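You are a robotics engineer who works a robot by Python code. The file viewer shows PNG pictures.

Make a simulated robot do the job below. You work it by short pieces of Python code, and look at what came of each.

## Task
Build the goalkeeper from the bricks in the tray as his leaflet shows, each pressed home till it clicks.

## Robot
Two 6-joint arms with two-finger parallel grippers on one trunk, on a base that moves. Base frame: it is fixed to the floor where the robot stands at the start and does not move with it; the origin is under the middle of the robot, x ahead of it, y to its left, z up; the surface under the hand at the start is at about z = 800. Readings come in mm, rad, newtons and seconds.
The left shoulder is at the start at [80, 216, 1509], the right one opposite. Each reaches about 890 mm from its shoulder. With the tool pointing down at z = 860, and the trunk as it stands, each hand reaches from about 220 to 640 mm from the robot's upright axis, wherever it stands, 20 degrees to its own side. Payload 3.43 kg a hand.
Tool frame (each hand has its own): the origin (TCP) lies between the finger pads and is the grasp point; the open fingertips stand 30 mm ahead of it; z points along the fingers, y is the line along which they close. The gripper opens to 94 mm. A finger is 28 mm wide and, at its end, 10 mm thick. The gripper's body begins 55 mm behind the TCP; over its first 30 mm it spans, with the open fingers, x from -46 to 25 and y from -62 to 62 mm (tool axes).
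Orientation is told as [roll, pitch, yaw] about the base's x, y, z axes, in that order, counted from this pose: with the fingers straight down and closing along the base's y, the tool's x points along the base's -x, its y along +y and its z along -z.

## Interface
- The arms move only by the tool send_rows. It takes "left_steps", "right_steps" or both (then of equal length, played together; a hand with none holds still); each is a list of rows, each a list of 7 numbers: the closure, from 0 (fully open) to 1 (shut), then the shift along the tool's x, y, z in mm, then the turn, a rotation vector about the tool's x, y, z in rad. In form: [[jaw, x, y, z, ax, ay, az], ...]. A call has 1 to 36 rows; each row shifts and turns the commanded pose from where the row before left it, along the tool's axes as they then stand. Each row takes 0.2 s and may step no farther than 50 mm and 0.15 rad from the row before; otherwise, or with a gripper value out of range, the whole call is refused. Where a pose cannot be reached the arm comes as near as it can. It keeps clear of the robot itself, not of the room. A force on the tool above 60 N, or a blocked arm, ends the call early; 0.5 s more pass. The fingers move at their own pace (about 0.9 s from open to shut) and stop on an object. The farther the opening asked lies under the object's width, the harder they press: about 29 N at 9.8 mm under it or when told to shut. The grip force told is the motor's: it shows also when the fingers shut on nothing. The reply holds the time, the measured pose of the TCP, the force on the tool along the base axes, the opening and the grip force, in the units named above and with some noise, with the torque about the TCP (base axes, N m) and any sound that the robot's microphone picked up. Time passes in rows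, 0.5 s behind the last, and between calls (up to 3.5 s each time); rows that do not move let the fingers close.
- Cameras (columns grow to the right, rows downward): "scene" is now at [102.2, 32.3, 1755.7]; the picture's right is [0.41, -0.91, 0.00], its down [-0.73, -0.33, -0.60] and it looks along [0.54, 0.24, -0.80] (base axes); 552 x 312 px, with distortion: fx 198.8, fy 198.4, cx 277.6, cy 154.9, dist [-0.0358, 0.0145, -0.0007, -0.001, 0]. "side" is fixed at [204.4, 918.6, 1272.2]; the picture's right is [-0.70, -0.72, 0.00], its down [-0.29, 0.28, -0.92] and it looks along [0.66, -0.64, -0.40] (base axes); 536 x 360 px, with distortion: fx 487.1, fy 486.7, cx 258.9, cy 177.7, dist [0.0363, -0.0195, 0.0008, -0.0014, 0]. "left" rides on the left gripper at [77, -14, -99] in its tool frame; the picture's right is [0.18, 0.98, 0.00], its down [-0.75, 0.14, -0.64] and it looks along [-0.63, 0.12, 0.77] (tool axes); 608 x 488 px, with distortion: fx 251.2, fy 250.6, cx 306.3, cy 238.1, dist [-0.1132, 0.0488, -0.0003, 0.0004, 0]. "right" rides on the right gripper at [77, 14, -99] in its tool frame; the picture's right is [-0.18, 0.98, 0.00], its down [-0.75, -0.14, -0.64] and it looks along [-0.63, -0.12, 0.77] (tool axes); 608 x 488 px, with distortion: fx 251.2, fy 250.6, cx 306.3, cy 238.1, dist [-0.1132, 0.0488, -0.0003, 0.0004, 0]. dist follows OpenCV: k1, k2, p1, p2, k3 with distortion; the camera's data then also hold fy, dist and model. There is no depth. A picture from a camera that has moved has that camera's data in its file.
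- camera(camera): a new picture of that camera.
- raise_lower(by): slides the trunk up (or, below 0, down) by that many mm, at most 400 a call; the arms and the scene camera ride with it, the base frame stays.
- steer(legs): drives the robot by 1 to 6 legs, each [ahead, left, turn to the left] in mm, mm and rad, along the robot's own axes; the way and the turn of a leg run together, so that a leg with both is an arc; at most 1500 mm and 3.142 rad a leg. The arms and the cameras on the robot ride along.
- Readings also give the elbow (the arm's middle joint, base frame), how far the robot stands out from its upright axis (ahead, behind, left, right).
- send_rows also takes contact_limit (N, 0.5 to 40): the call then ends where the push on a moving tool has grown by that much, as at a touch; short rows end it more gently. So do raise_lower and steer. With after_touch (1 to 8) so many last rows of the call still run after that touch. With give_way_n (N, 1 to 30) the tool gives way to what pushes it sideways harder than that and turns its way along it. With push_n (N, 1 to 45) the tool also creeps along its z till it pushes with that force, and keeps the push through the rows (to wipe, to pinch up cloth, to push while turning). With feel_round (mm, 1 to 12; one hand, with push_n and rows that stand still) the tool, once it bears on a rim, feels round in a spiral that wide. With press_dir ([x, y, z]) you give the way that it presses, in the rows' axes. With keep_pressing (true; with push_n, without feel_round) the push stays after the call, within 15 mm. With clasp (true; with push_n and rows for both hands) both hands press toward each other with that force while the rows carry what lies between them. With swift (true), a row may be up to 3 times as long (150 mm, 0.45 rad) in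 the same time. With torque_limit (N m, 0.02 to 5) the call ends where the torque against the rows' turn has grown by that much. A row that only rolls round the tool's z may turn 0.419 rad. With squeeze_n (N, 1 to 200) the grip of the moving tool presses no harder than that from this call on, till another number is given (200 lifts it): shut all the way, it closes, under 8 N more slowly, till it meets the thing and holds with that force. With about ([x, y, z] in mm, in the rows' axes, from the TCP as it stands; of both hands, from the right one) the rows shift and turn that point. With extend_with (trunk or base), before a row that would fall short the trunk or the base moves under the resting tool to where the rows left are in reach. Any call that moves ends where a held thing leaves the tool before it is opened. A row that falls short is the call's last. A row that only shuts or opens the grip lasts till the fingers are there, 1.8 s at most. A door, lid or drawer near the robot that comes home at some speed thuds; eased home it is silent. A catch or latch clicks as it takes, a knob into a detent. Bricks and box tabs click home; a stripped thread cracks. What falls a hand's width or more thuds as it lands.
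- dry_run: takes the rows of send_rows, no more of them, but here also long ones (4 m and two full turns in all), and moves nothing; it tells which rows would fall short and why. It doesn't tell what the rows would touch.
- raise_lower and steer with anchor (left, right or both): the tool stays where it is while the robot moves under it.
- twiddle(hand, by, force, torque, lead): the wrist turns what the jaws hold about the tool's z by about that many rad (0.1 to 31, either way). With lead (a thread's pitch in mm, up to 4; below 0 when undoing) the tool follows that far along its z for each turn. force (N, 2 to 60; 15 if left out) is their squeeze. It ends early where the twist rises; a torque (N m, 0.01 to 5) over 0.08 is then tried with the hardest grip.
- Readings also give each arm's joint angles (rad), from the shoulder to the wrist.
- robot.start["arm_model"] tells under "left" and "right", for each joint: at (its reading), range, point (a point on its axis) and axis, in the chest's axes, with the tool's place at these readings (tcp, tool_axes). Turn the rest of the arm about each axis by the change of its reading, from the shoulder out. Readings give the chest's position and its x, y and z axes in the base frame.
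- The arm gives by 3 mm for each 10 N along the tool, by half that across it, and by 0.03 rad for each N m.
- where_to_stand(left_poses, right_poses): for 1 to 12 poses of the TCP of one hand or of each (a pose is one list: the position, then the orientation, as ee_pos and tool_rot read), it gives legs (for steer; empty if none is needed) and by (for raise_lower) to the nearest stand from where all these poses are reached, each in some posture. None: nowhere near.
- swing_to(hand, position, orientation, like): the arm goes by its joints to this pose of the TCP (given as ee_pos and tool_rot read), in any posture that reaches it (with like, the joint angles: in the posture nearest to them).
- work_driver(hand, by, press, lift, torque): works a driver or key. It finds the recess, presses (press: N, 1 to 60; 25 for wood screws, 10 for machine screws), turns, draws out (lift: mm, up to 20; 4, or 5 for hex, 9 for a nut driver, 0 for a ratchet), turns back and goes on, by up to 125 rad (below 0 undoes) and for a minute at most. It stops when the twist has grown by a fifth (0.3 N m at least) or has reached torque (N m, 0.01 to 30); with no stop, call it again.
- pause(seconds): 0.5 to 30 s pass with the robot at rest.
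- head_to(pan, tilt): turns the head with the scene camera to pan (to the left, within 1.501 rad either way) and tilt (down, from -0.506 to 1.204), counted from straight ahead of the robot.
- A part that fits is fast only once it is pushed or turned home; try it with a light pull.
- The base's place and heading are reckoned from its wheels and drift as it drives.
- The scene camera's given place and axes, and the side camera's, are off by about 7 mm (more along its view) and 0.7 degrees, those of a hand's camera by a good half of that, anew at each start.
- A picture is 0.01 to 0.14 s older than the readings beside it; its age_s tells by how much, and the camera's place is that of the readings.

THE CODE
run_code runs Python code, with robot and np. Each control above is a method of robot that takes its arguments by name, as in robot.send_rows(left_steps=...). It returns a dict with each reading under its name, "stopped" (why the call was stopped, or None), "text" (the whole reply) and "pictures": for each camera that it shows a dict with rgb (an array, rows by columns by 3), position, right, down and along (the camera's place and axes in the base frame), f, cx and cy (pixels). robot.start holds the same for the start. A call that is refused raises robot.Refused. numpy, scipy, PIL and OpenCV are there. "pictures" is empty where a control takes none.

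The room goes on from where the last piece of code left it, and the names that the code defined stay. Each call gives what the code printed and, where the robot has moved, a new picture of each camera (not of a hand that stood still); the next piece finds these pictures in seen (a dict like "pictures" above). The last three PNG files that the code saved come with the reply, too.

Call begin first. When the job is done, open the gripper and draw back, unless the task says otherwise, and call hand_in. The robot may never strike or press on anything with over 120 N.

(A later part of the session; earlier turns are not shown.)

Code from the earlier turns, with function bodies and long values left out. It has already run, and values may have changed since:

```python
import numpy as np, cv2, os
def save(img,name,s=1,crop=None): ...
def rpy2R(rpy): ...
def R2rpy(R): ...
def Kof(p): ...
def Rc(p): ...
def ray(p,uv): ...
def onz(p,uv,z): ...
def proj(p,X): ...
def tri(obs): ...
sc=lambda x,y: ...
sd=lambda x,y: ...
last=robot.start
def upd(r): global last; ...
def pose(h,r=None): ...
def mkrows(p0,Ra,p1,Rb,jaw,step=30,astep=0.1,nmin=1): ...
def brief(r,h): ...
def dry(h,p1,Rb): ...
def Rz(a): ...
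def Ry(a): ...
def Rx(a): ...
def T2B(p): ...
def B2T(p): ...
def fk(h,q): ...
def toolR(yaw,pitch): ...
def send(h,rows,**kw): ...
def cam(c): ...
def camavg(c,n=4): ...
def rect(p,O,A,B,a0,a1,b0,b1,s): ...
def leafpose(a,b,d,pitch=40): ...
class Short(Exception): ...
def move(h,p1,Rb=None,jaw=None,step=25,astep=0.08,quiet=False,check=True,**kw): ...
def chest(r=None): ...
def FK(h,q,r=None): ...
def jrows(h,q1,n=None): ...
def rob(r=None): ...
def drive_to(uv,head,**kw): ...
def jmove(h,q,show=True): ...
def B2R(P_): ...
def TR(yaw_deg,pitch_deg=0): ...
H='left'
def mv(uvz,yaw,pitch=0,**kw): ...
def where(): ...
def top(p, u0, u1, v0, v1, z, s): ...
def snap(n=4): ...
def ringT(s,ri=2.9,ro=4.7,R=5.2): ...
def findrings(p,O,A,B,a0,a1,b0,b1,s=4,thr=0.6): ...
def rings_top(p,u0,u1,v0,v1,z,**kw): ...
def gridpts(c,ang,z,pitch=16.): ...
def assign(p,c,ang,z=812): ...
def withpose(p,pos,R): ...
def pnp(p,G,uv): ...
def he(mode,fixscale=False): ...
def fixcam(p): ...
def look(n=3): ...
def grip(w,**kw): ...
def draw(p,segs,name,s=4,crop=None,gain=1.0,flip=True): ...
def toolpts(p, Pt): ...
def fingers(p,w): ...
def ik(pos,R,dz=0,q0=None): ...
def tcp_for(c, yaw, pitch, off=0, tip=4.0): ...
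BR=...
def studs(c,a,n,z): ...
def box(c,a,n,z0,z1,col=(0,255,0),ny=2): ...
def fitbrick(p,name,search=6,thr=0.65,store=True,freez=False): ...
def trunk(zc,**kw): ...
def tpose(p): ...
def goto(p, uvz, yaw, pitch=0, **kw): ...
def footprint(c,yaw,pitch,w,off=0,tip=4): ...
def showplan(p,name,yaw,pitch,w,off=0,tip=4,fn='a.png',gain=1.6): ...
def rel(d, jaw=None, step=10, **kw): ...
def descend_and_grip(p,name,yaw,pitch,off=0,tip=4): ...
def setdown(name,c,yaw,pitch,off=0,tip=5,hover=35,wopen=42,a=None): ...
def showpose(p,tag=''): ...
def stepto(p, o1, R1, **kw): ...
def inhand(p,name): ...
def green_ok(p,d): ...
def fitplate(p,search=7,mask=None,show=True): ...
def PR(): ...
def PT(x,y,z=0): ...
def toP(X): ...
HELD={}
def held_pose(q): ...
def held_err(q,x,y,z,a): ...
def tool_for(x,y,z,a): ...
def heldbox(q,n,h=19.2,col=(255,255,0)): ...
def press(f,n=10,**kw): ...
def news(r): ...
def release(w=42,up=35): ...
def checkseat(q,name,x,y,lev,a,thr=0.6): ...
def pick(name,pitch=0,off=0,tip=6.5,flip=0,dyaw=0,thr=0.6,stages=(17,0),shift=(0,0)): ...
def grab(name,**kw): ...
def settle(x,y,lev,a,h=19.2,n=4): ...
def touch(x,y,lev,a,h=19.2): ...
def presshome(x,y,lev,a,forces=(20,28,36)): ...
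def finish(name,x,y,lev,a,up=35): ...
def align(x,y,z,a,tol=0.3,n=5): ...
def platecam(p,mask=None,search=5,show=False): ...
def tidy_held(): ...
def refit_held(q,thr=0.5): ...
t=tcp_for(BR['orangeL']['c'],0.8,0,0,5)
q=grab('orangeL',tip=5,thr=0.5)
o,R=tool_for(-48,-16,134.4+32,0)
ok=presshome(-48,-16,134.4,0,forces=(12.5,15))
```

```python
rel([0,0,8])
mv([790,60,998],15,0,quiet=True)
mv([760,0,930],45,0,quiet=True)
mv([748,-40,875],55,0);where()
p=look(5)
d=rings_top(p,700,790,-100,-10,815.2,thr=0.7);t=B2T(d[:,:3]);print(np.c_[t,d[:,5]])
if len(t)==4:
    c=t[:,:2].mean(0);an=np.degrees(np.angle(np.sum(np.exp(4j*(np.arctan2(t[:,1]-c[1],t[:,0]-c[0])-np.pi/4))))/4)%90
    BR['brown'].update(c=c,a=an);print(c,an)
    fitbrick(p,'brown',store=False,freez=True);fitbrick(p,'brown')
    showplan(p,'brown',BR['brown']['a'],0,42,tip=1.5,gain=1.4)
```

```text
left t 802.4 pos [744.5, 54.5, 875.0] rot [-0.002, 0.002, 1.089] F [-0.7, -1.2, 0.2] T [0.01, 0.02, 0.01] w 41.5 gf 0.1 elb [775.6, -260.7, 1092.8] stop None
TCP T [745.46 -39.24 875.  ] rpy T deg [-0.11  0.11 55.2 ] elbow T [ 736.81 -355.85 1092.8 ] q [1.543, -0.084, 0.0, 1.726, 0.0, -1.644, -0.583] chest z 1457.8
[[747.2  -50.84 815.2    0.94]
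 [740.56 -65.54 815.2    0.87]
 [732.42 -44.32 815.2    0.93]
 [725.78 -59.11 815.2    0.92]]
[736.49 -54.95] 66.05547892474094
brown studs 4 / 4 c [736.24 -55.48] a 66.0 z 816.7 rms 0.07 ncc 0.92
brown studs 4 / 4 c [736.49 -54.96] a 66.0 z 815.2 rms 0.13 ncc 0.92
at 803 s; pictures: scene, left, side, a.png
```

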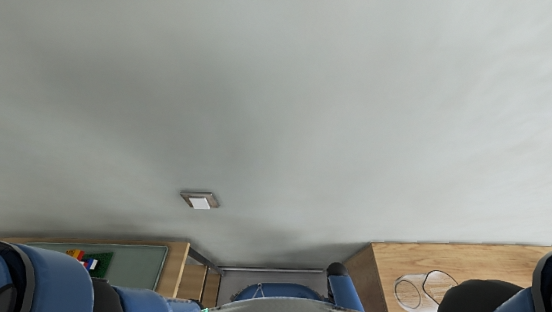

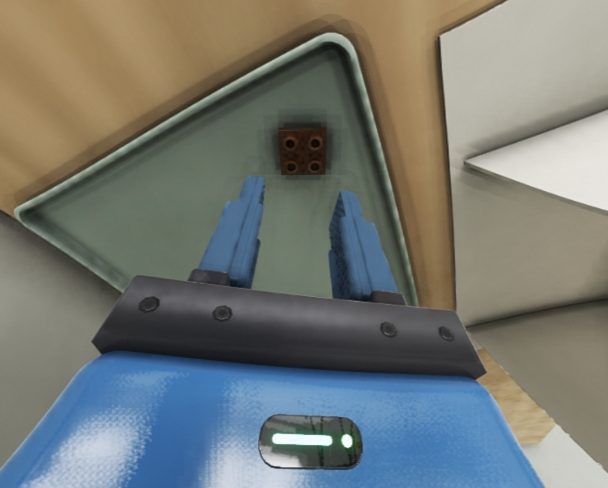

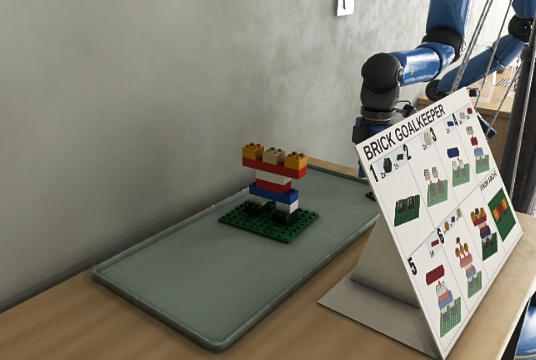

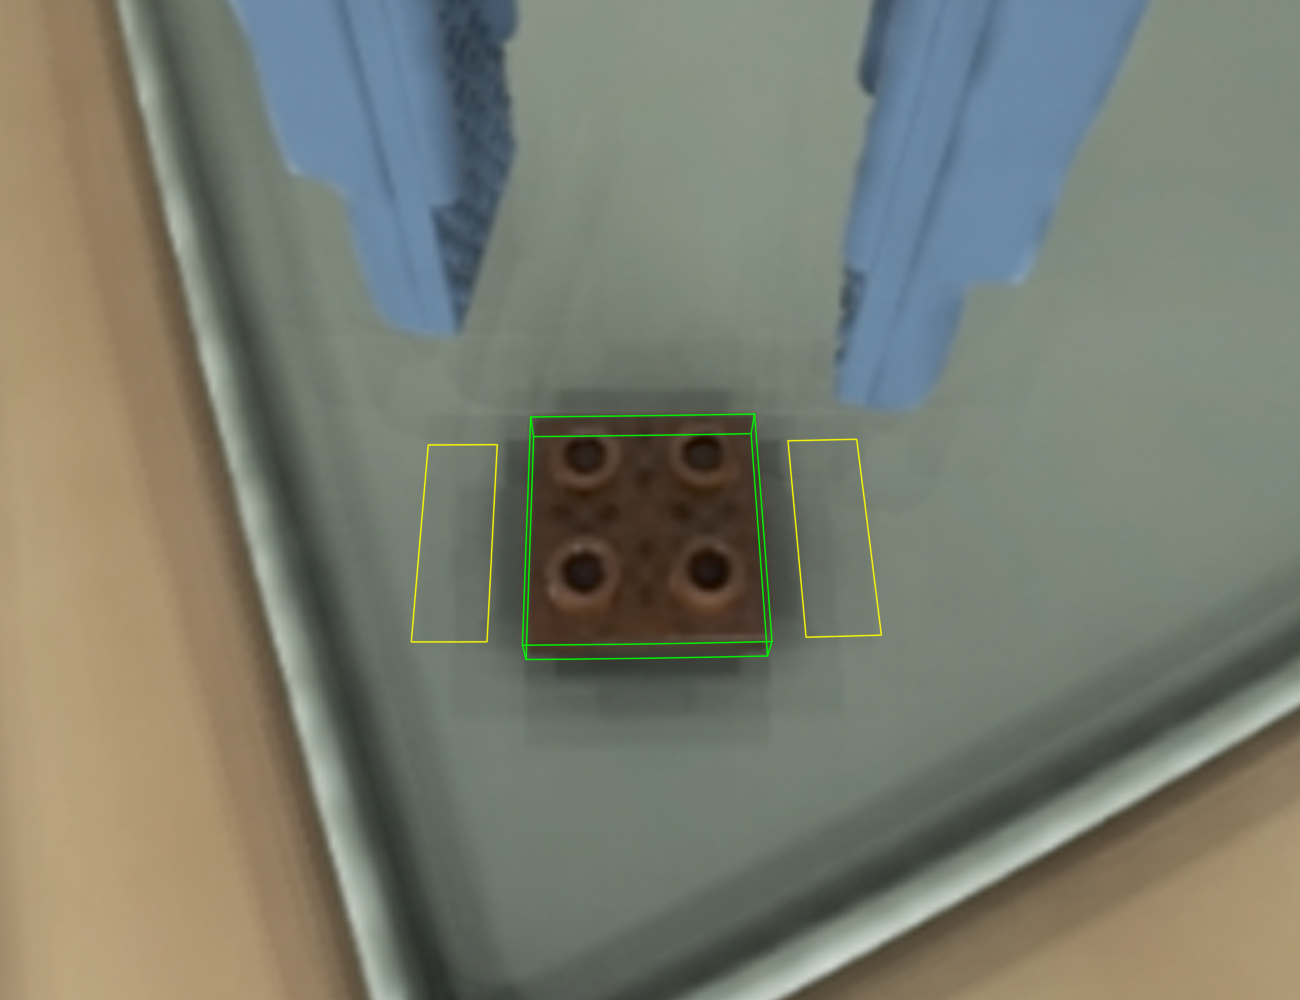

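```python
BR['brown']['z']=815.0
t=tcp_for(BR['brown']['c'],66,0,0,1.0)
print(dry(H,T2B(t),TR(66,0)))
mv(t+[0,0,22],66,0,quiet=True)
for hh in (10,4):
    p=look();fitbrick(p,'brown');t=tcp_for(BR['brown']['c'],BR['brown']['a'],0,0,1.0);o=B2T(tpose(p)[0]);print(t-o)
    r=stepto(p,T2B(t+[0,0,hh]),TR(BR['brown']['a'],0),contact_limit=5,step=4)
    if r['stopped']: raise Short(r['stopped'])
p=look();fitbrick(p,'brown');t=tcp_for(BR['brown']['c'],BR['brown']['a'],0,0,1.0);o=B2T(tpose(p)[0]);print(t-o)
if np.abs(t-o)[:2].max()>0.8: rel([t[0]-o[0],t[1]-o[1],0])
r=rel([0,0,-8],step=0.6,contact_limit=3);brief(r,H)
p=look();showpose(p,'floor');ZF=B2T(tpose(p)[0])[2];PF=p
rel([0,0,1.2]);p=look();showpose(p,'up');fitbrick(p,'brown');print(last['left_ft_force'])
draw(p,fingers(p,last['left_gripper_width'])+box(BR['brown']['c'],BR['brown']['a'],2,804,810.4),'a.png',7,(230,130,390,270),1.4)
```

```text
every row is in reach
brown studs 4 / 4 c [736.86 -55.32] a 66.1 z 815.0 rms 0.06 ncc 0.89
[ -0.52  -0.5  -21.33]
brown studs 4 / 4 c [737.49 -55.11] a 65.7 z 815.0 rms 0.15 ncc 0.88
[ -0.59  -0.13 -11.64]
brown studs 4 / 4 c [736.5  -55.31] a 65.8 z 815.0 rms 0.16 ncc 0.86
[ 0.11 -0.6  -2.46]
left t 809.6 pos [737.2, 37.5, 834.3] rot [-0.002, 0.002, 1.275] F [1.4, -0.3, 0.9] T [0.0, 0.01, 0.01] w 41.4 gf 0.1 elb [780.5, -274.9, 1095.0] stop stopped in row 10 (left hand): the force on the tool changed by as much as was asked; the commanded pose now lies on the row's line, as far along as the tool got
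floor tool [736.57 -55.16 834.34] rpy [-0.11  0.12 65.98] None 0
up tool [736.64 -55.74 835.06] rpy [-0.08  0.11 65.99] None 0
brown studs 4 / 4 c [736.88 -55.06] a 66.3 z 815.0 rms 0.18 ncc 0.89
[-0.4, -0.2, 0.7]
at 811 s; pictures: scene, left, side, a.png
```

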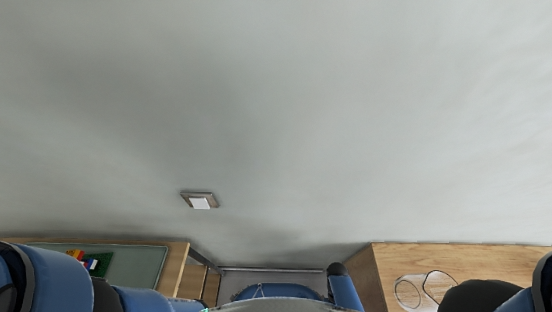

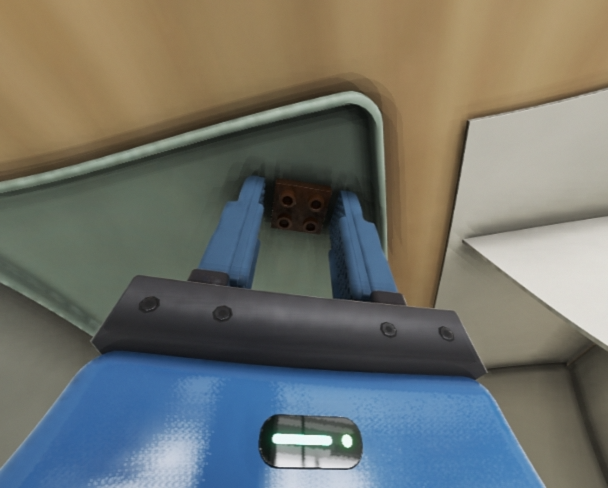

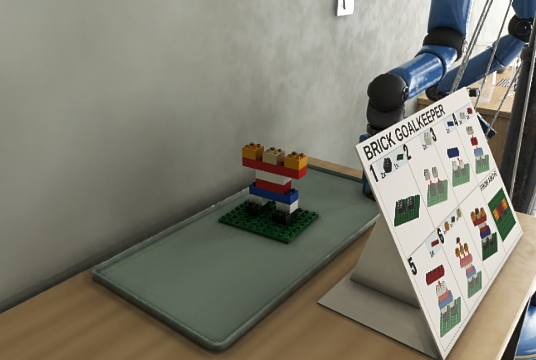

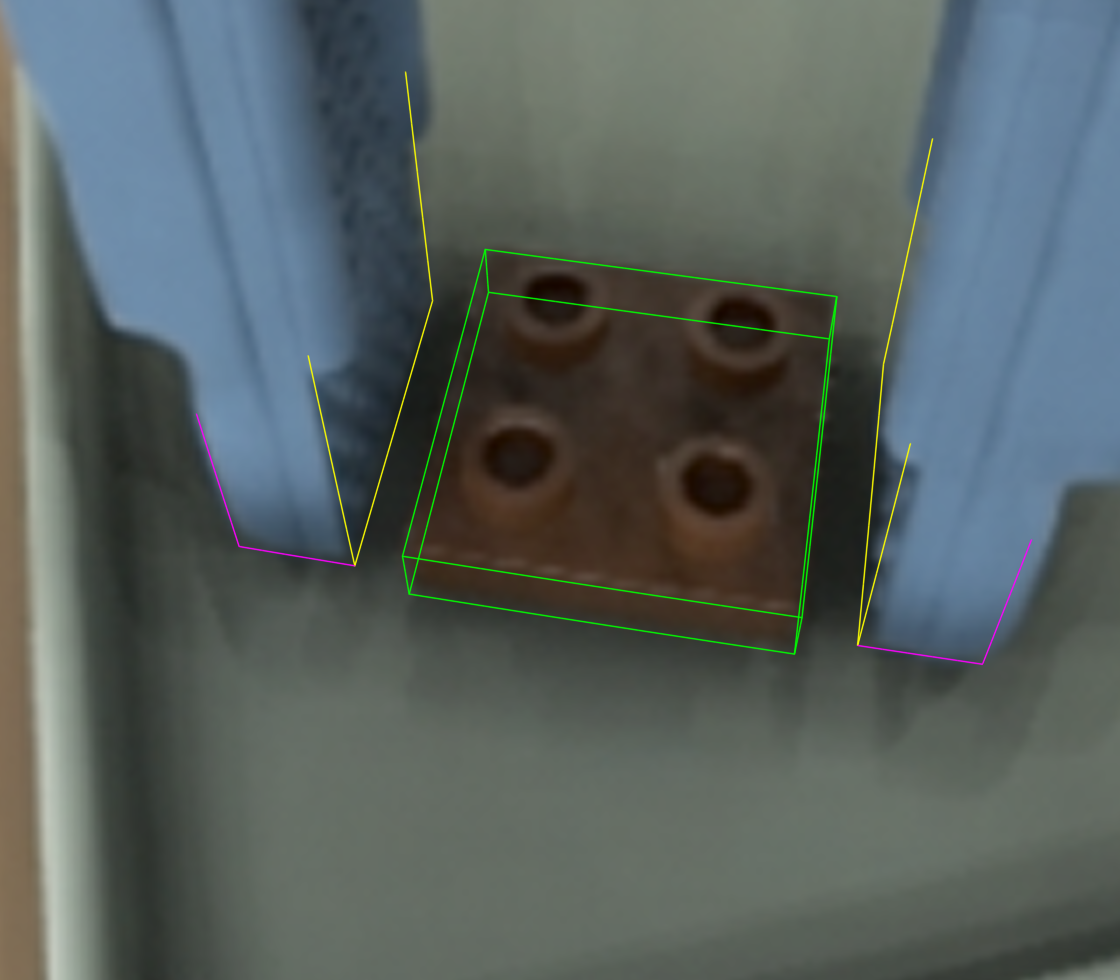

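```python
r=send(H,[[1.0,0,0,0,0,0,0]]);brief(r,H)
p=look(6);fitbrick(p,'brown',thr=0.5,search=3);showpose(p)
hc,hR=inhand(p,'brown');HELD.update(c=hc,R=hR,name='brown');print(hc);tidy_held()
r=rel([0,0,45]);brief(r,H)
p=look(6);refit_held(p);draw(p,heldbox(p,2,6.4),'b.png',8,(250,140,370,260),1.4)
REFS=[(134.4,[(x_,y_) for x_ in (-56,-40,40,56) for y_ in (-24,-8)],'any')]
mv([780,20,950],40,0,quiet=True)
mv([840,70,1005],10,0,quiet=True)
o,R=tool_for(0,-16,140.8+30,0);move(H,o,R,quiet=True);where()
e=touch(0,-16,140.8,0,6.4)
```

```text
left t 811.9 pos [737.2, 37.4, 835.1] rot [0.004, 0.004, 1.275] F [-0.6, -0.1, 0.4] T [0.0, 0.04, 0.0] w 30.9 gf 28.7 elb [780.5, -274.9, 1095.0] stop None
brown studs 4 / 4 c [737.07 -54.8 ] a 65.3 z 815.0 rms 0.26 ncc 0.79
 tool [736.43 -55.31 835.89] rpy [ 0.31  0.26 65.92] None 0
[-0.83 -0.49 20.89]
held [-0.83 -0.47 20.89] -0.35000120953797875
left t 813.8 pos [737.8, 37.4, 880.2] rot [0.004, 0.004, 1.275] F [0.2, -0.9, -0.4] T [-0.01, -0.01, -0.03] w 30.9 gf 29.0 elb [779.9, -280.1, 1095.7] stop None
refit [[-8.    8.   -0.05 -0.11  0.69]
 [ 8.    8.   -0.04  0.05  0.75]
 [-8.   -8.   -0.35  0.07  0.6 ]
 [ 8.   -8.   -0.17 -0.09  0.74]]
held [-0.72 -0.5  20.89]
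TCP T [ 864.99  156.93 1006.6 ] rpy T deg [0.34 0.06 4.43] elbow T [ 789.43 -153.96 1163.6 ] q [1.33, 0.539, 0.0, 1.288, -0.003, -1.824, -1.253] chest z 1459.5
  err [ 0.96 -0.59 15.97] rot [ 0.16 -0.15 -0.44] n (22, 6) 0.12
  err [-0.18  0.11  0.86] rot [ 0.17 -0.1   0.03] n (24, 8) 0.15
  err [-0.18  0.16  8.37] rot [ 0.14 -0.11  0.03] n (24, 8) 0.14
  err [-0.31 -1.13  1.13] rot [ 0.14 -0.12  0.02] n (23, 8) 0.12
  err [-0.16  0.07 -0.04] rot [ 0.15 -0.15  0.04] n (29, 8) 0.13
left t 825.9 pos [836.0, 264.0, 977.9] rot [0.006, 0.0, 0.212] F [0.5, 0.5, 0.8] T [-0.04, 0.02, -0.04] w 30.9 gf 28.8 elb [799.5, -51.7, 1164.2] stop stopped in row 10 (left hand): the force on the tool changed by as much as was asked; the commanded pose now lies on the row's line, as far along as the tool got
  settle [0.37 0.04 1.9 ] [ 0.13 -0.12  0.02] [0.7, -0.3, 0.5]
at 826 s; pictures: scene, left, side, b.png, a.png
```

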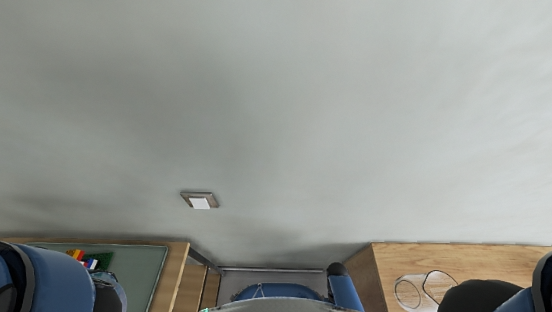

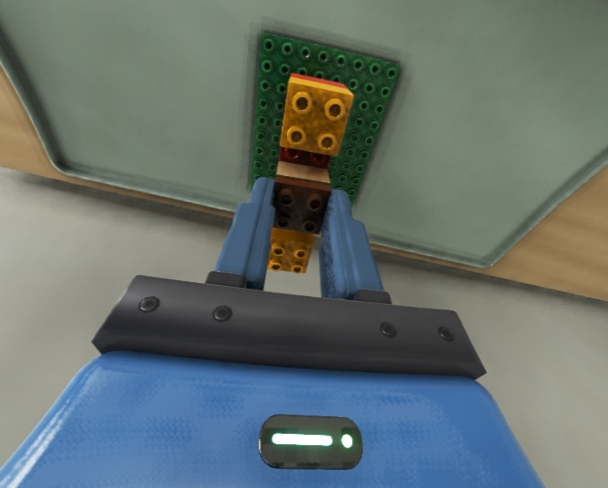

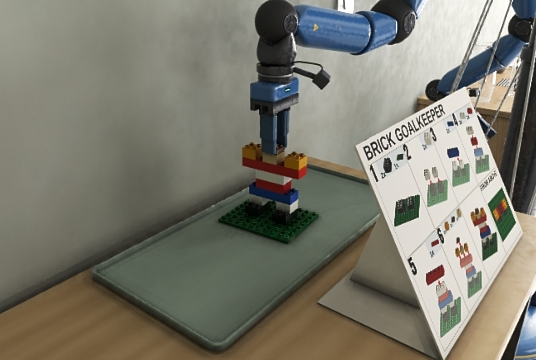

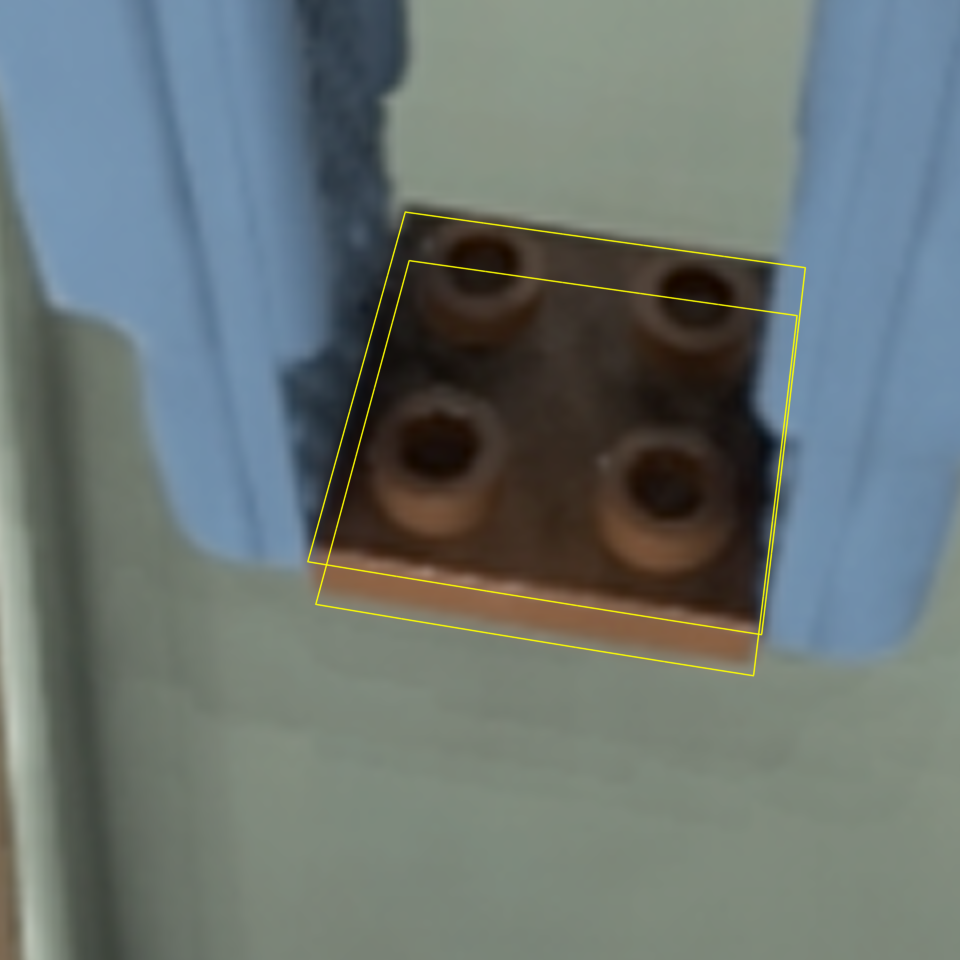

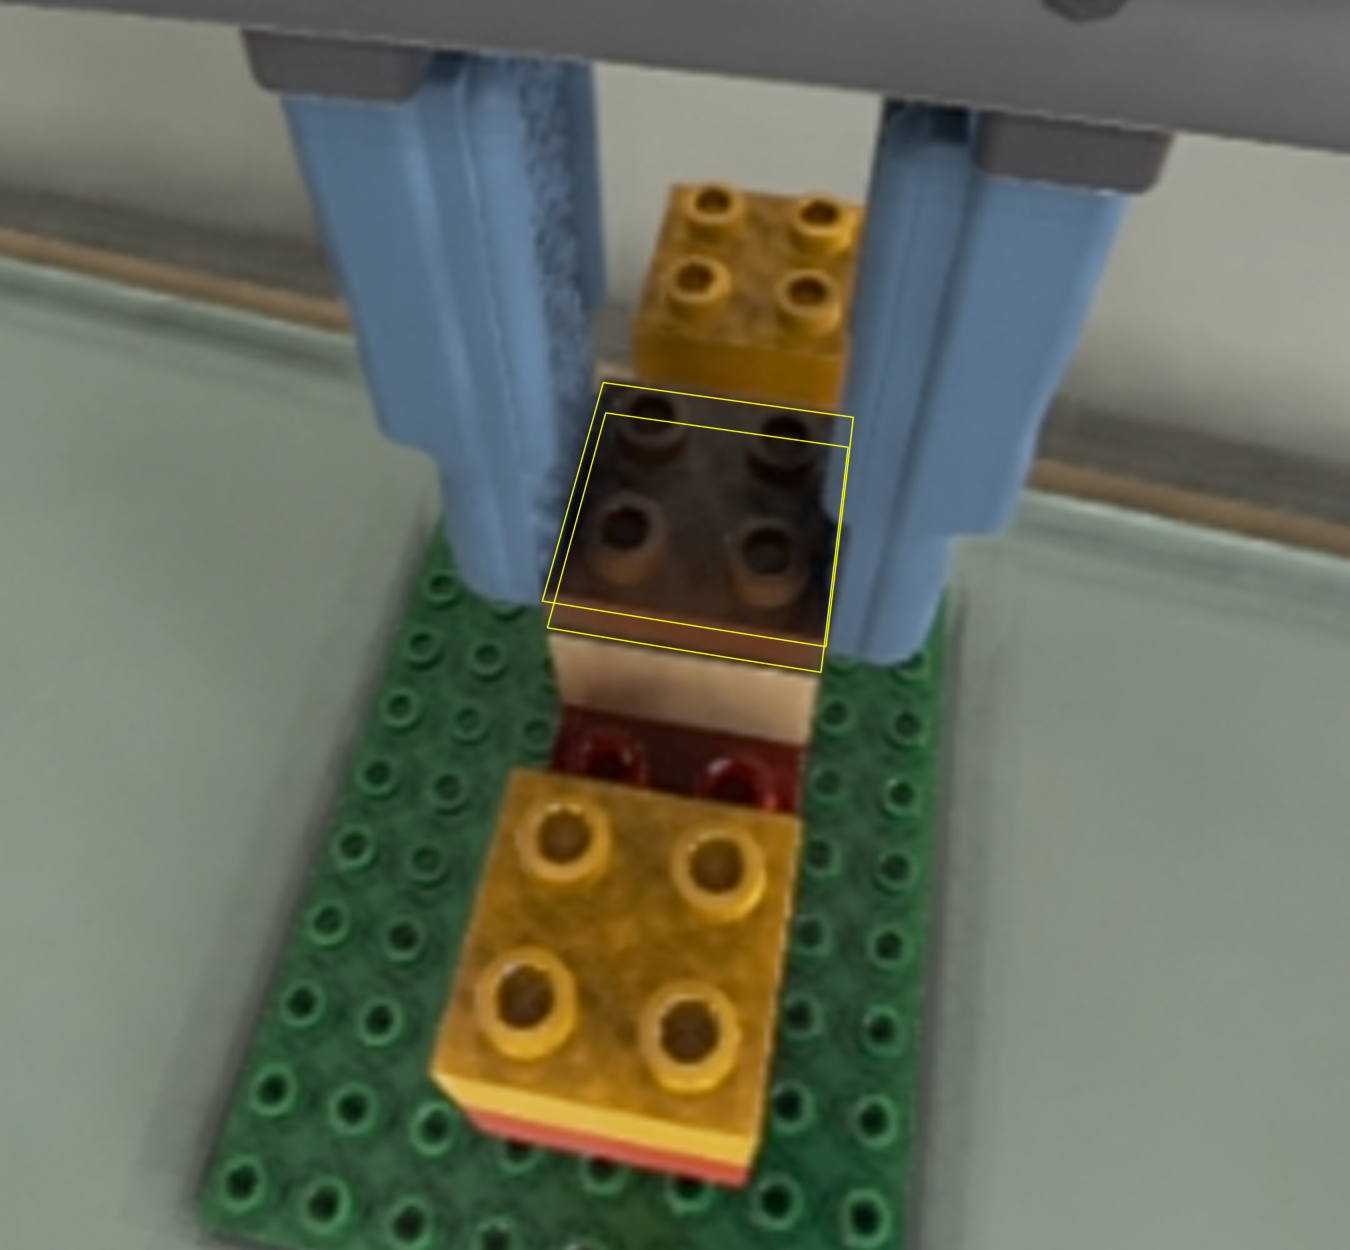

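```python
ok=presshome(0,-16,140.8,0,forces=(15,21))
if ok: finish('brown',0,-16,140.8,0)
```

```text
left t 828.9 pos [837.0, 262.4, 976.1] rot [0.01, 0.001, 0.212] F [-0.3, -2.1, 14.9] T [-0.13, 0.05, -0.02] w 30.9 gf 29.3 elb [802.5, -52.2, 1166.5] stop None
   15 (array([ 0.34,  0.  , -0.83]), array([ 0.29, -0.11,  0.03])) [0.0, -1.9, 14.3] no click
left t 831.7 pos [837.0, 262.8, 975.2] rot [0.012, 0.001, 0.212] F [-0.6, -0.6, 20.8] T [-0.22, 0.08, 0.04] w 30.9 gf 29.2 elb [802.7, -49.4, 1165.7] stop None
   >> heard: click
   21 (array([ 0.43,  0.1 , -1.84]), array([ 0.39, -0.14,  0.06])) [-0.3, -1.8, 21.1] CLICK
F before opening [-0.1, -0.7, 4.3]
left t 839.0 pos [837.0, 262.9, 1008.3] rot [0.008, 0.001, 0.212] F [0.1, -0.7, 0.9] T [0.01, -0.05, -0.01] w 41.7 gf 0.1 elb [803.3, -51.2, 1166.3] stop None
plate n 32 c [862.5  171.89] ang 4.65 z 815.95 rms 0.13
brown studs 4 / 4 c [863.7 155.9] a 5.1 z 955.6 rms 0.13 ncc 0.89
   seat error [-0.13 -0.03 -0.  ] ang 0.49
at 839 s; pictures: scene, left, side, a.png
```

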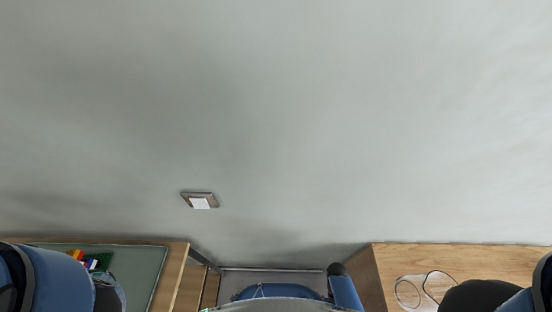

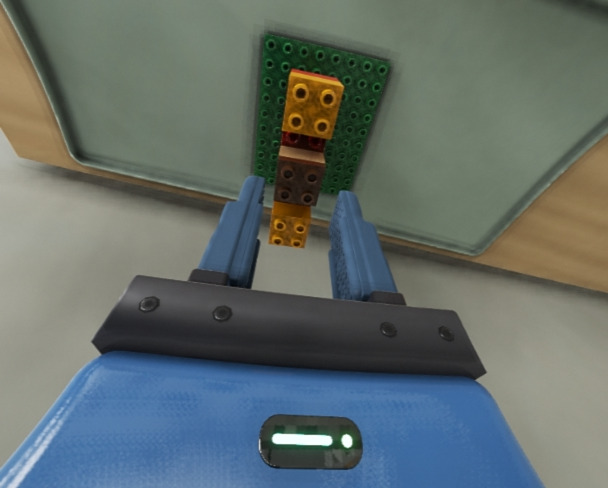

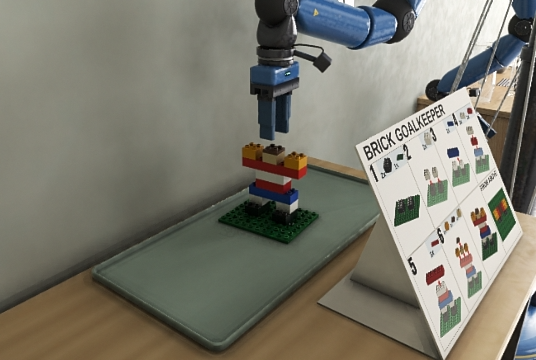

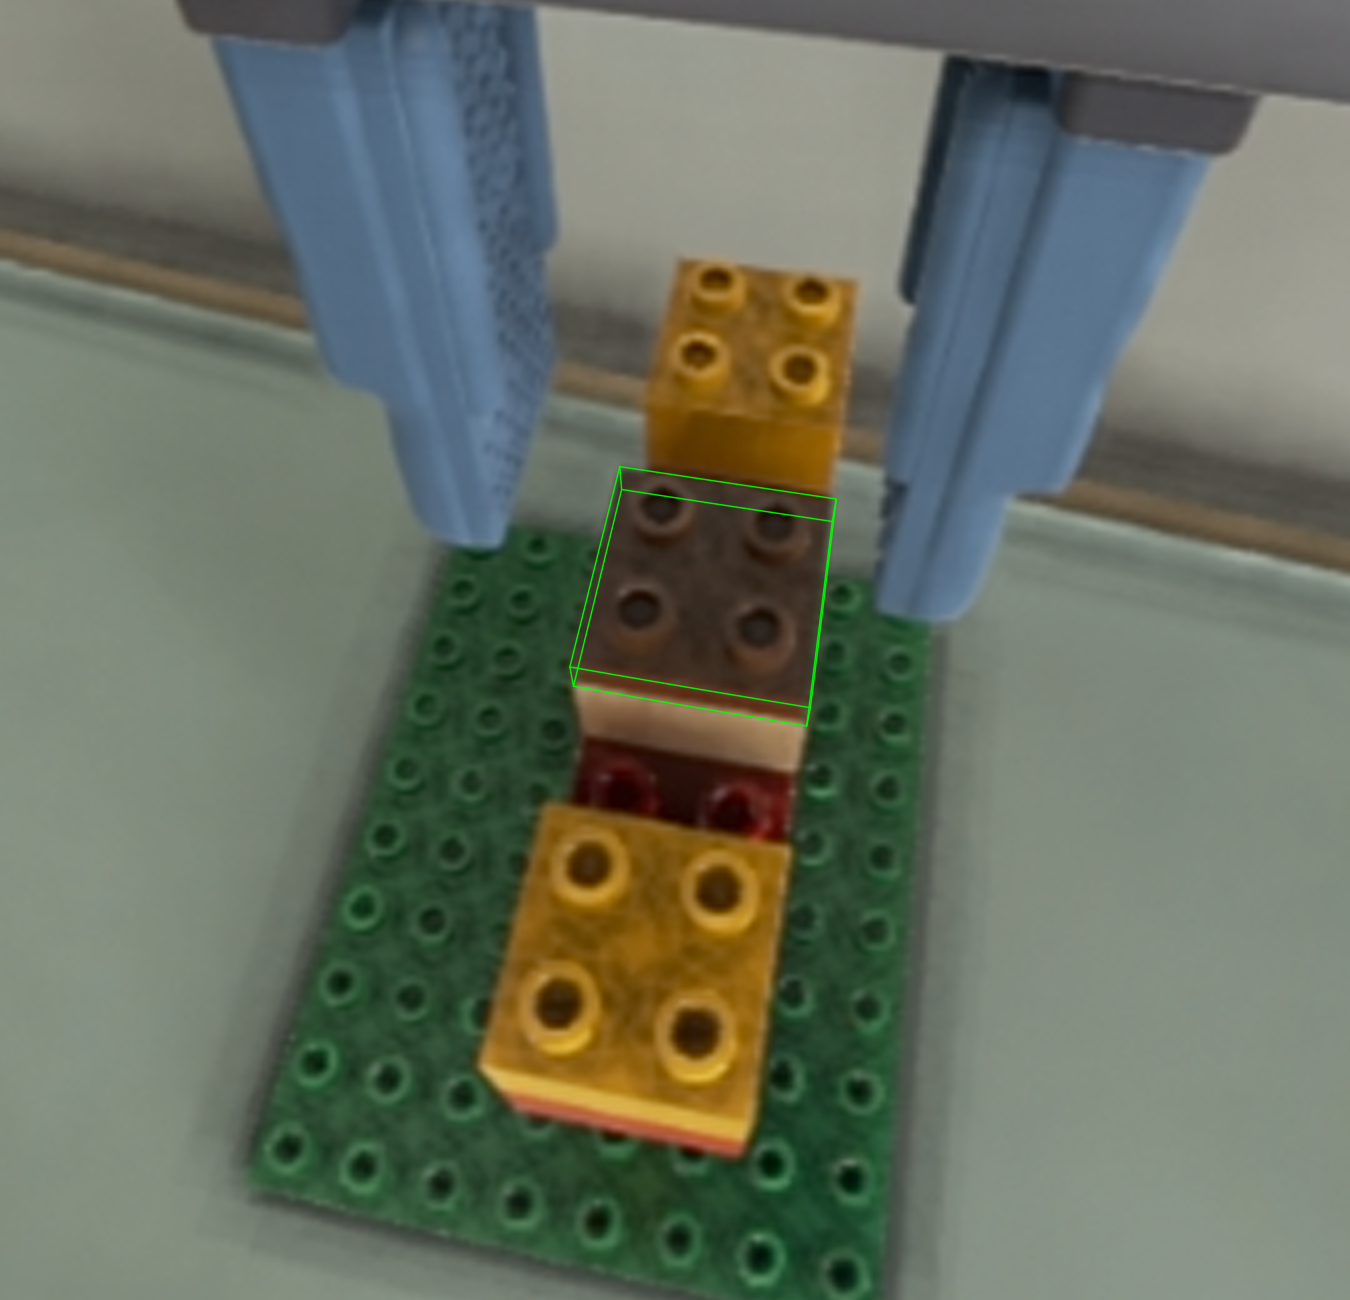

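```python
import inspect
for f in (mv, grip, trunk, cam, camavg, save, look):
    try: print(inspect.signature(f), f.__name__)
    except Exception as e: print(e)
p=cam('side')
print(p['rgb'].shape)
from PIL import Image
im=Image.fromarray(p['rgb']).resize((536*2,360*2),Image.LANCZOS); im.save('side_final.png')
print(where())
```

```text
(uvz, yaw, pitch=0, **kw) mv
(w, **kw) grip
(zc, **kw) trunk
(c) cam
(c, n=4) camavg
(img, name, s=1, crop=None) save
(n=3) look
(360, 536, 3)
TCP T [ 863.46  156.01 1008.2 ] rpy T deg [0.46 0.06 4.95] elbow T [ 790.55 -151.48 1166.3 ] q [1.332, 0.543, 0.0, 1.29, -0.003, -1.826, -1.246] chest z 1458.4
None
at 839 s; pictures: side_final.png
```

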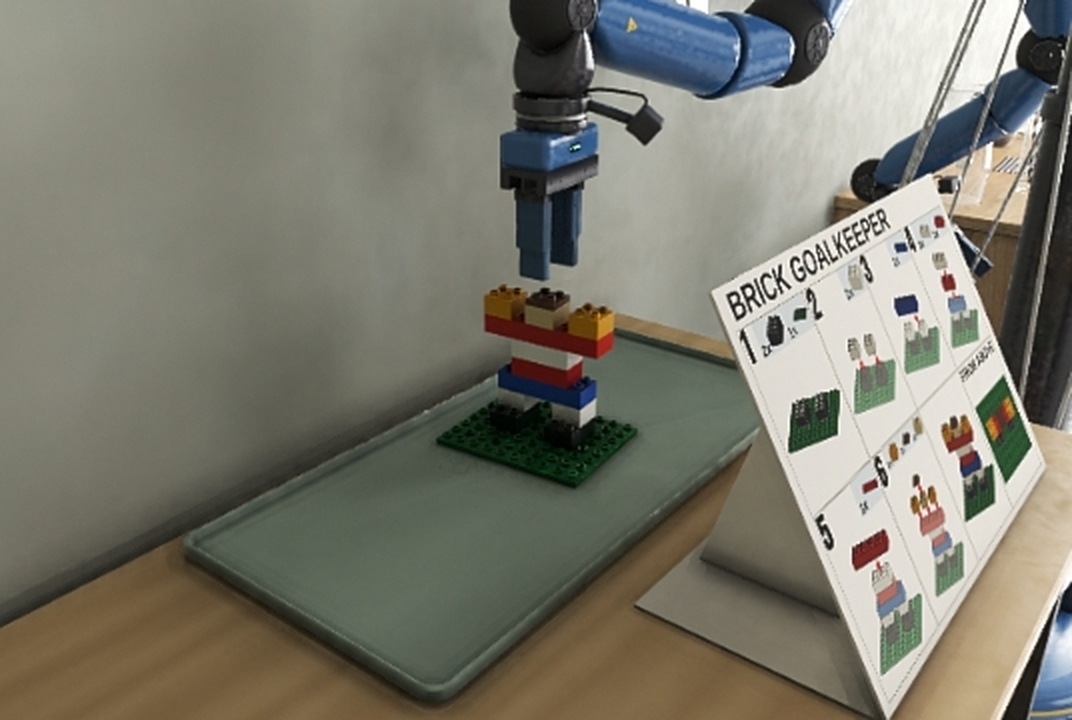

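```python
trunk(1505)
where()
try:
    mv([830,40,1040],10,0)
except Exception as e:
    print('ERR',e)
where()
p=camavg('side',6)
im=Image.fromarray(np.clip(p['rgb'],0,255).astype(np.uint8)).crop((205,130,335,255)).resize((130*8,125*8),Image.BICUBIC); im.save('side_zoom.png')
```

```text
chest 1505.6 stop None TCP [ 863.3   157.14 1053.  ] elbow [ 790.03 -153.22 1213.5 ] right z 810.1
TCP T [ 863.3   157.14 1053.  ] rpy T deg [0.46 0.06 4.95] elbow T [ 790.03 -153.22 1213.5 ] q [1.332, 0.543, 0.0, 1.288, -0.003, -1.826, -1.246] chest z 1505.6
left t 842.2 pos [817.9, 143.2, 1041.2] rot [0.002, 0.001, 0.295] F [0.8, 0.3, 0.5] T [-0.01, -0.02, 0.0] w 41.7 gf 0.1 elb [788.8, -160.0, 1156.2] stop None
TCP T [ 829.4    39.56 1041.2 ] rpy T deg [0.11 0.06 9.7 ] elbow T [ 762.53 -257.6  1156.2 ] q [1.346, 0.201, 0.0, 1.772, 0.0, -1.97, -1.178] chest z 1505.6
at 842 s; pictures: scene, right, left, side, side_zoom.png
```

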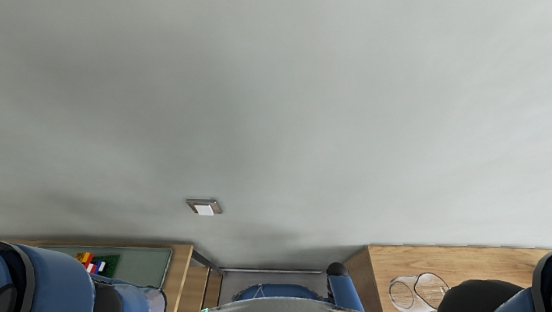

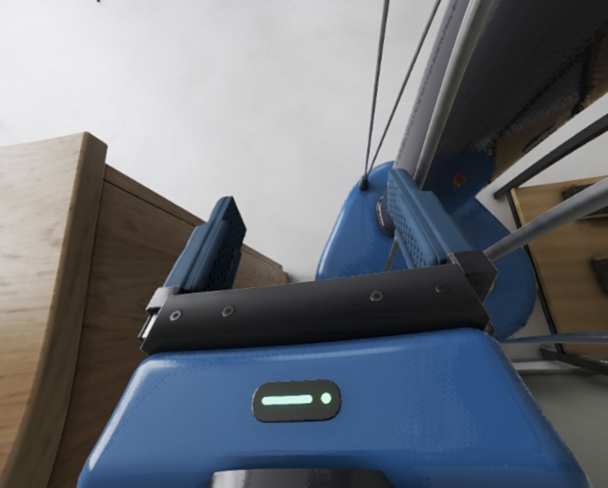

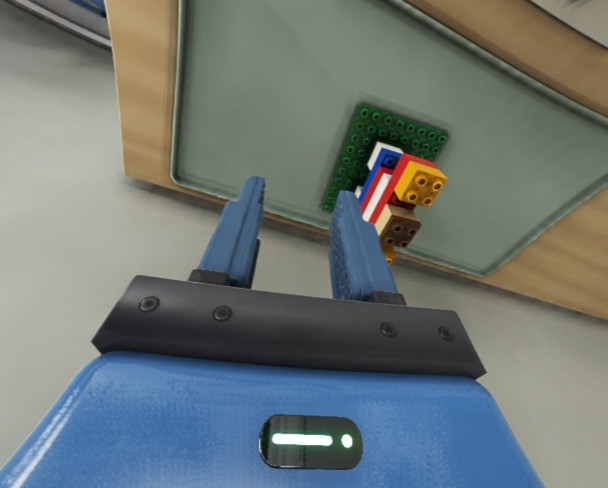

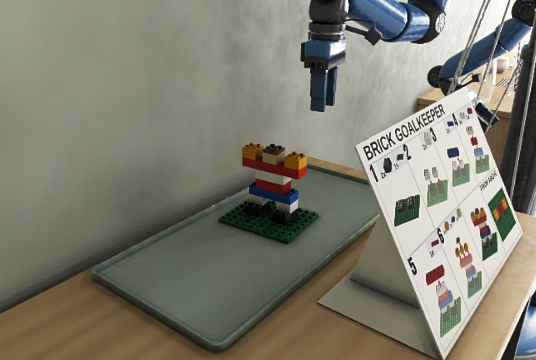

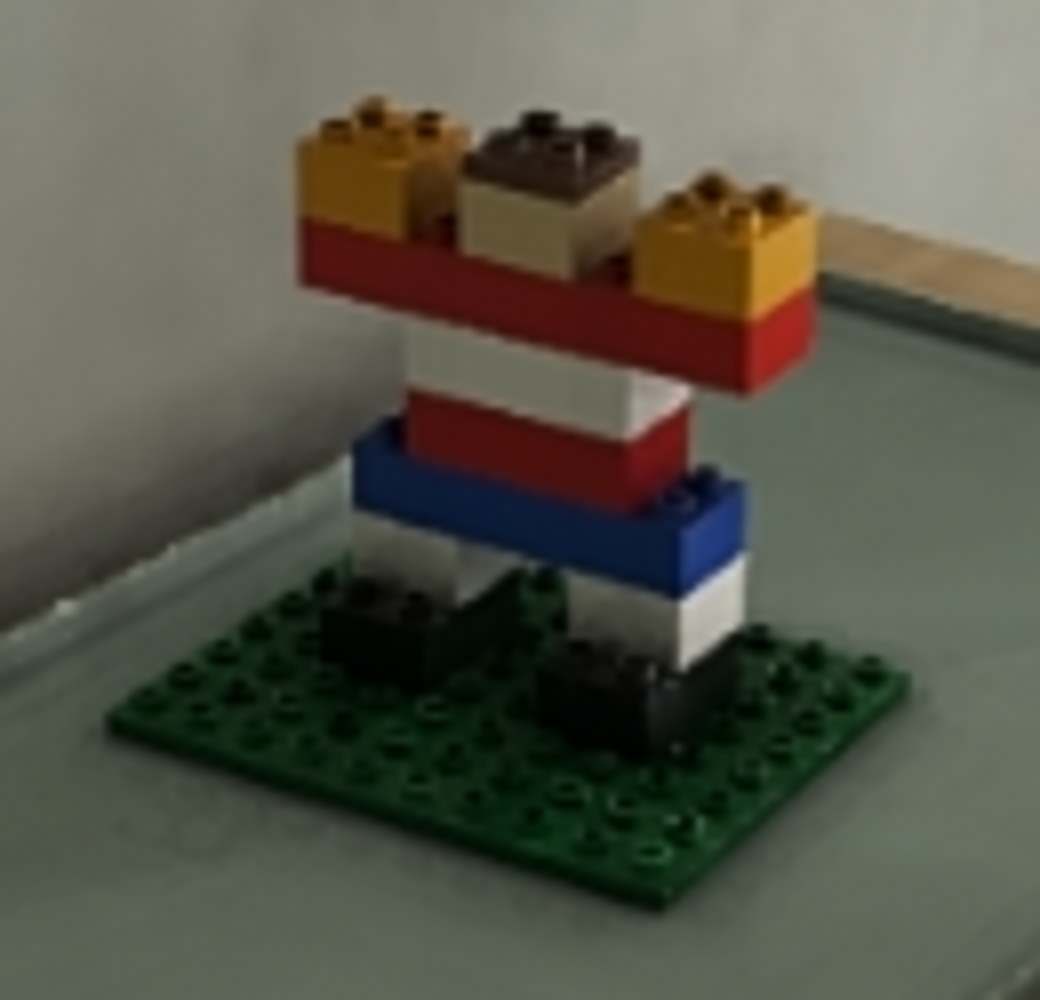

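```python
grip(94)
where()
p=camavg('side',8)
a=np.clip(p['rgb'],0,255).astype(np.uint8)
Image.fromarray(a).crop((350,85,530,360)).resize((180*5,275*5),Image.BICUBIC).save('leaf_zoom.png')
q=camavg('left',4)
Image.fromarray(np.clip(q['rgb'],0,255).astype(np.uint8)).crop((305,85,475,275)).resize((170*5,190*5),Image.BICUBIC).save('hand_zoom.png')
```

```text
TCP T [ 829.61   39.63 1040.7 ] rpy T deg [0.   0.06 9.7 ] elbow T [ 762.53 -257.6  1156.2 ] q [1.346, 0.201, 0.0, 1.768, -0.002, -1.97, -1.178] chest z 1505.6
at 843 s; pictures: scene, left, side, leaf_zoom.png, hand_zoom.png
```

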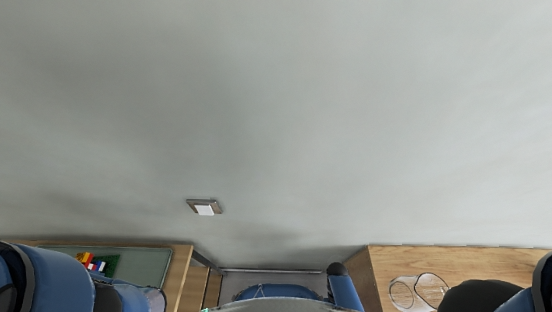

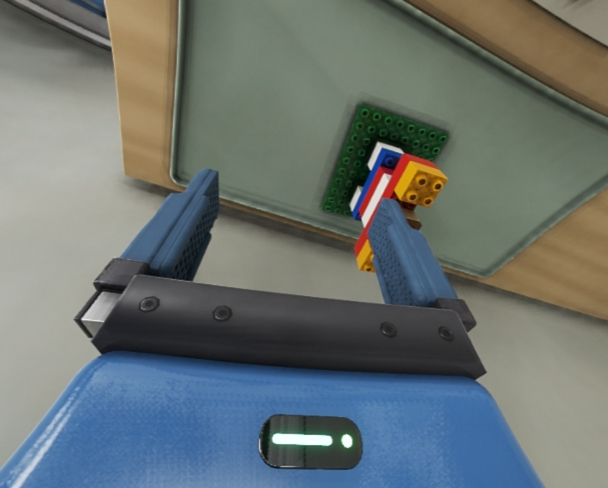

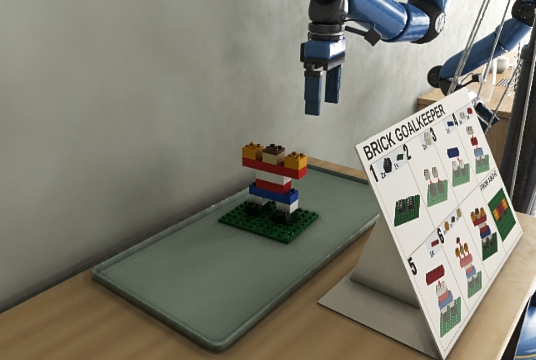

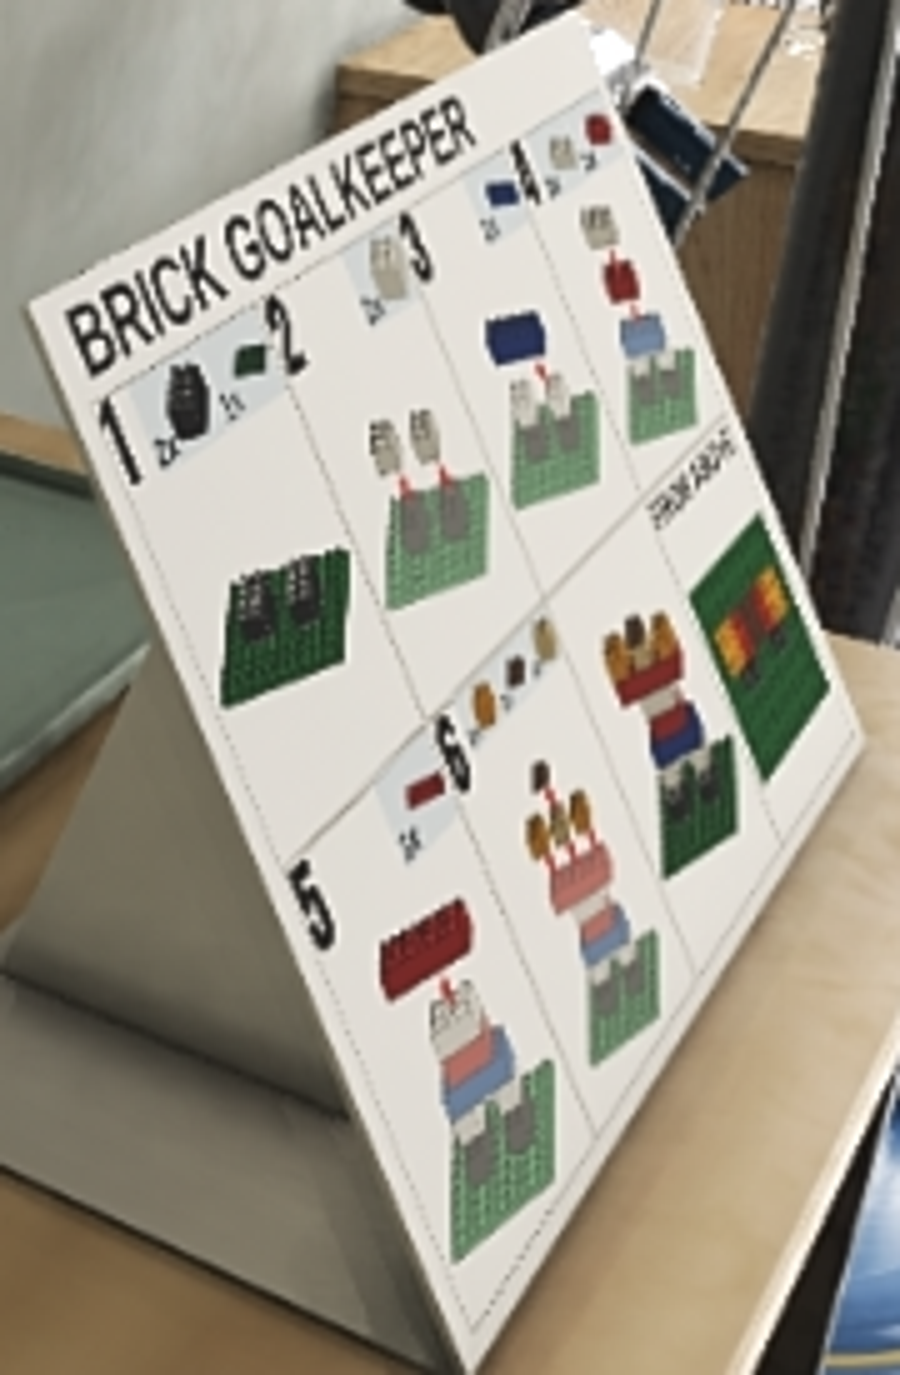

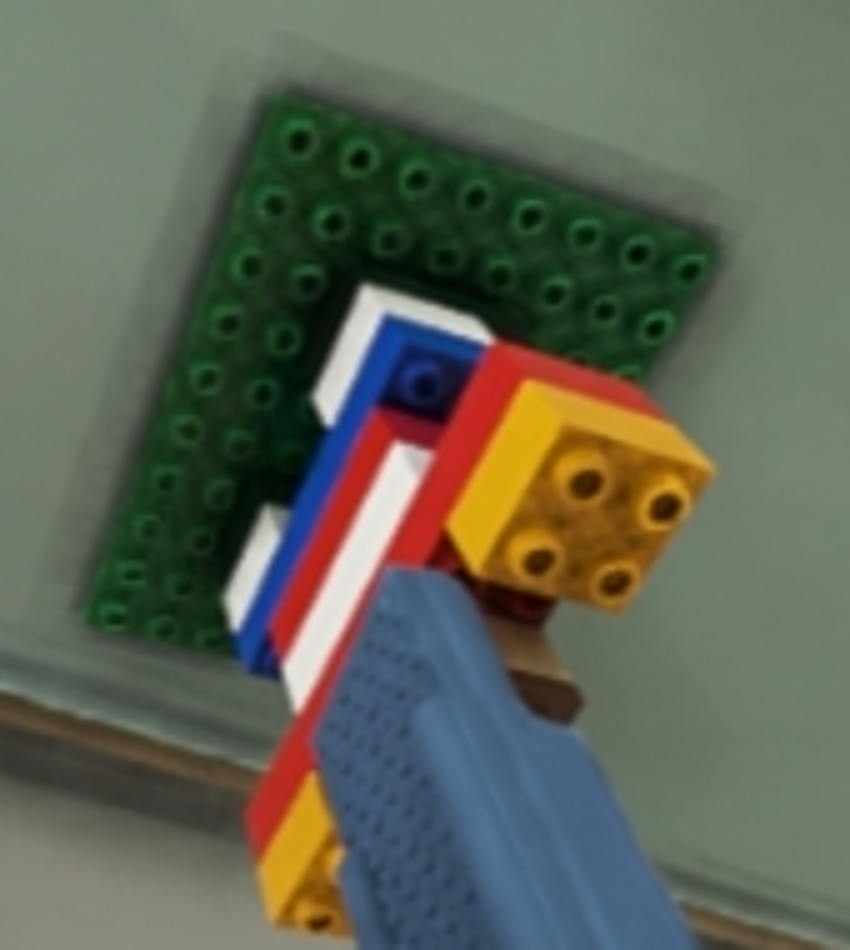

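```python
for tgt in ([830,-40,1040],[830,-30,1020],[830,0,1035]):
    try:
        mv(tgt,10,0); break
    except Exception as e:
        print('ERR',tgt,e)
where()
r=robot.pause(seconds=2)
print(r['text'][:900])
```

```text
left t 844.7 pos [829.4, 64.6, 1039.8] rot [0.003, -0.001, 0.303] F [-0.4, -0.3, -0.8] T [0.03, 0.01, 0.0] w 93.6 gf 0.0 elb [780.0, -235.1, 1142.5] stop None
TCP T [ 830.96  -39.86 1039.8 ] rpy T deg [ 0.17 -0.06 10.16] elbow T [ 744.38 -331.01 1142.5 ] q [1.29, -0.01, 0.0, 2.026, -0.002, -2.012, -1.114] chest z 1505.6
t: 846.7
left_ee_pos: [829.4, 65.0, 1039.8]
left_tool_rot: [0.003, -0.001, 0.303]
left_ft_force: [0.9, -0.7, -0.2]
left_mean force: [-0.09, 0.23, 0.03]
left_torque: [0.02, 0.01, 0.02]
left_gripper_width: 93.6
left_finger_force: 0.1
left_joint angles: [1.29, -0.009, 0.0, 2.025, -0.002, -2.012, -1.114]
left_elbow: [780.0, -235.1, 1142.5]
right_ee_pos: [800.6, -700.3, 810.3]
right_tool_rot: [-0.004, 0.951, 0.122]
right_ft_force: [-0.2, 0.7, 0.1]
right_mean force: [0.07, -0.02, -0.04]
right_torque: [-0.01, 0.0, 0.0]
right_gripper_width: 94.2
right_finger_force: 0.0
right_joint angles: [-0.009, -0.361, 0.0, 1.278, 0.007, -1.868, 0.01]
right_elbow: [740.0, -711.9, 1152.3]
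trunk travel left (down, up): [-837.0, 3.0]
robot x, y, heading: [724.2, -492.2, 0.129]
stands out: [305.0, 371.0, 603.0, 337.0]
chest position: [724.7, -493.4, 1505.6]
chest axes: [[0.992, 0.1266, -0.0001], [-0.1266, 0.992,
at 847 s; pictures: scene, left, side
```

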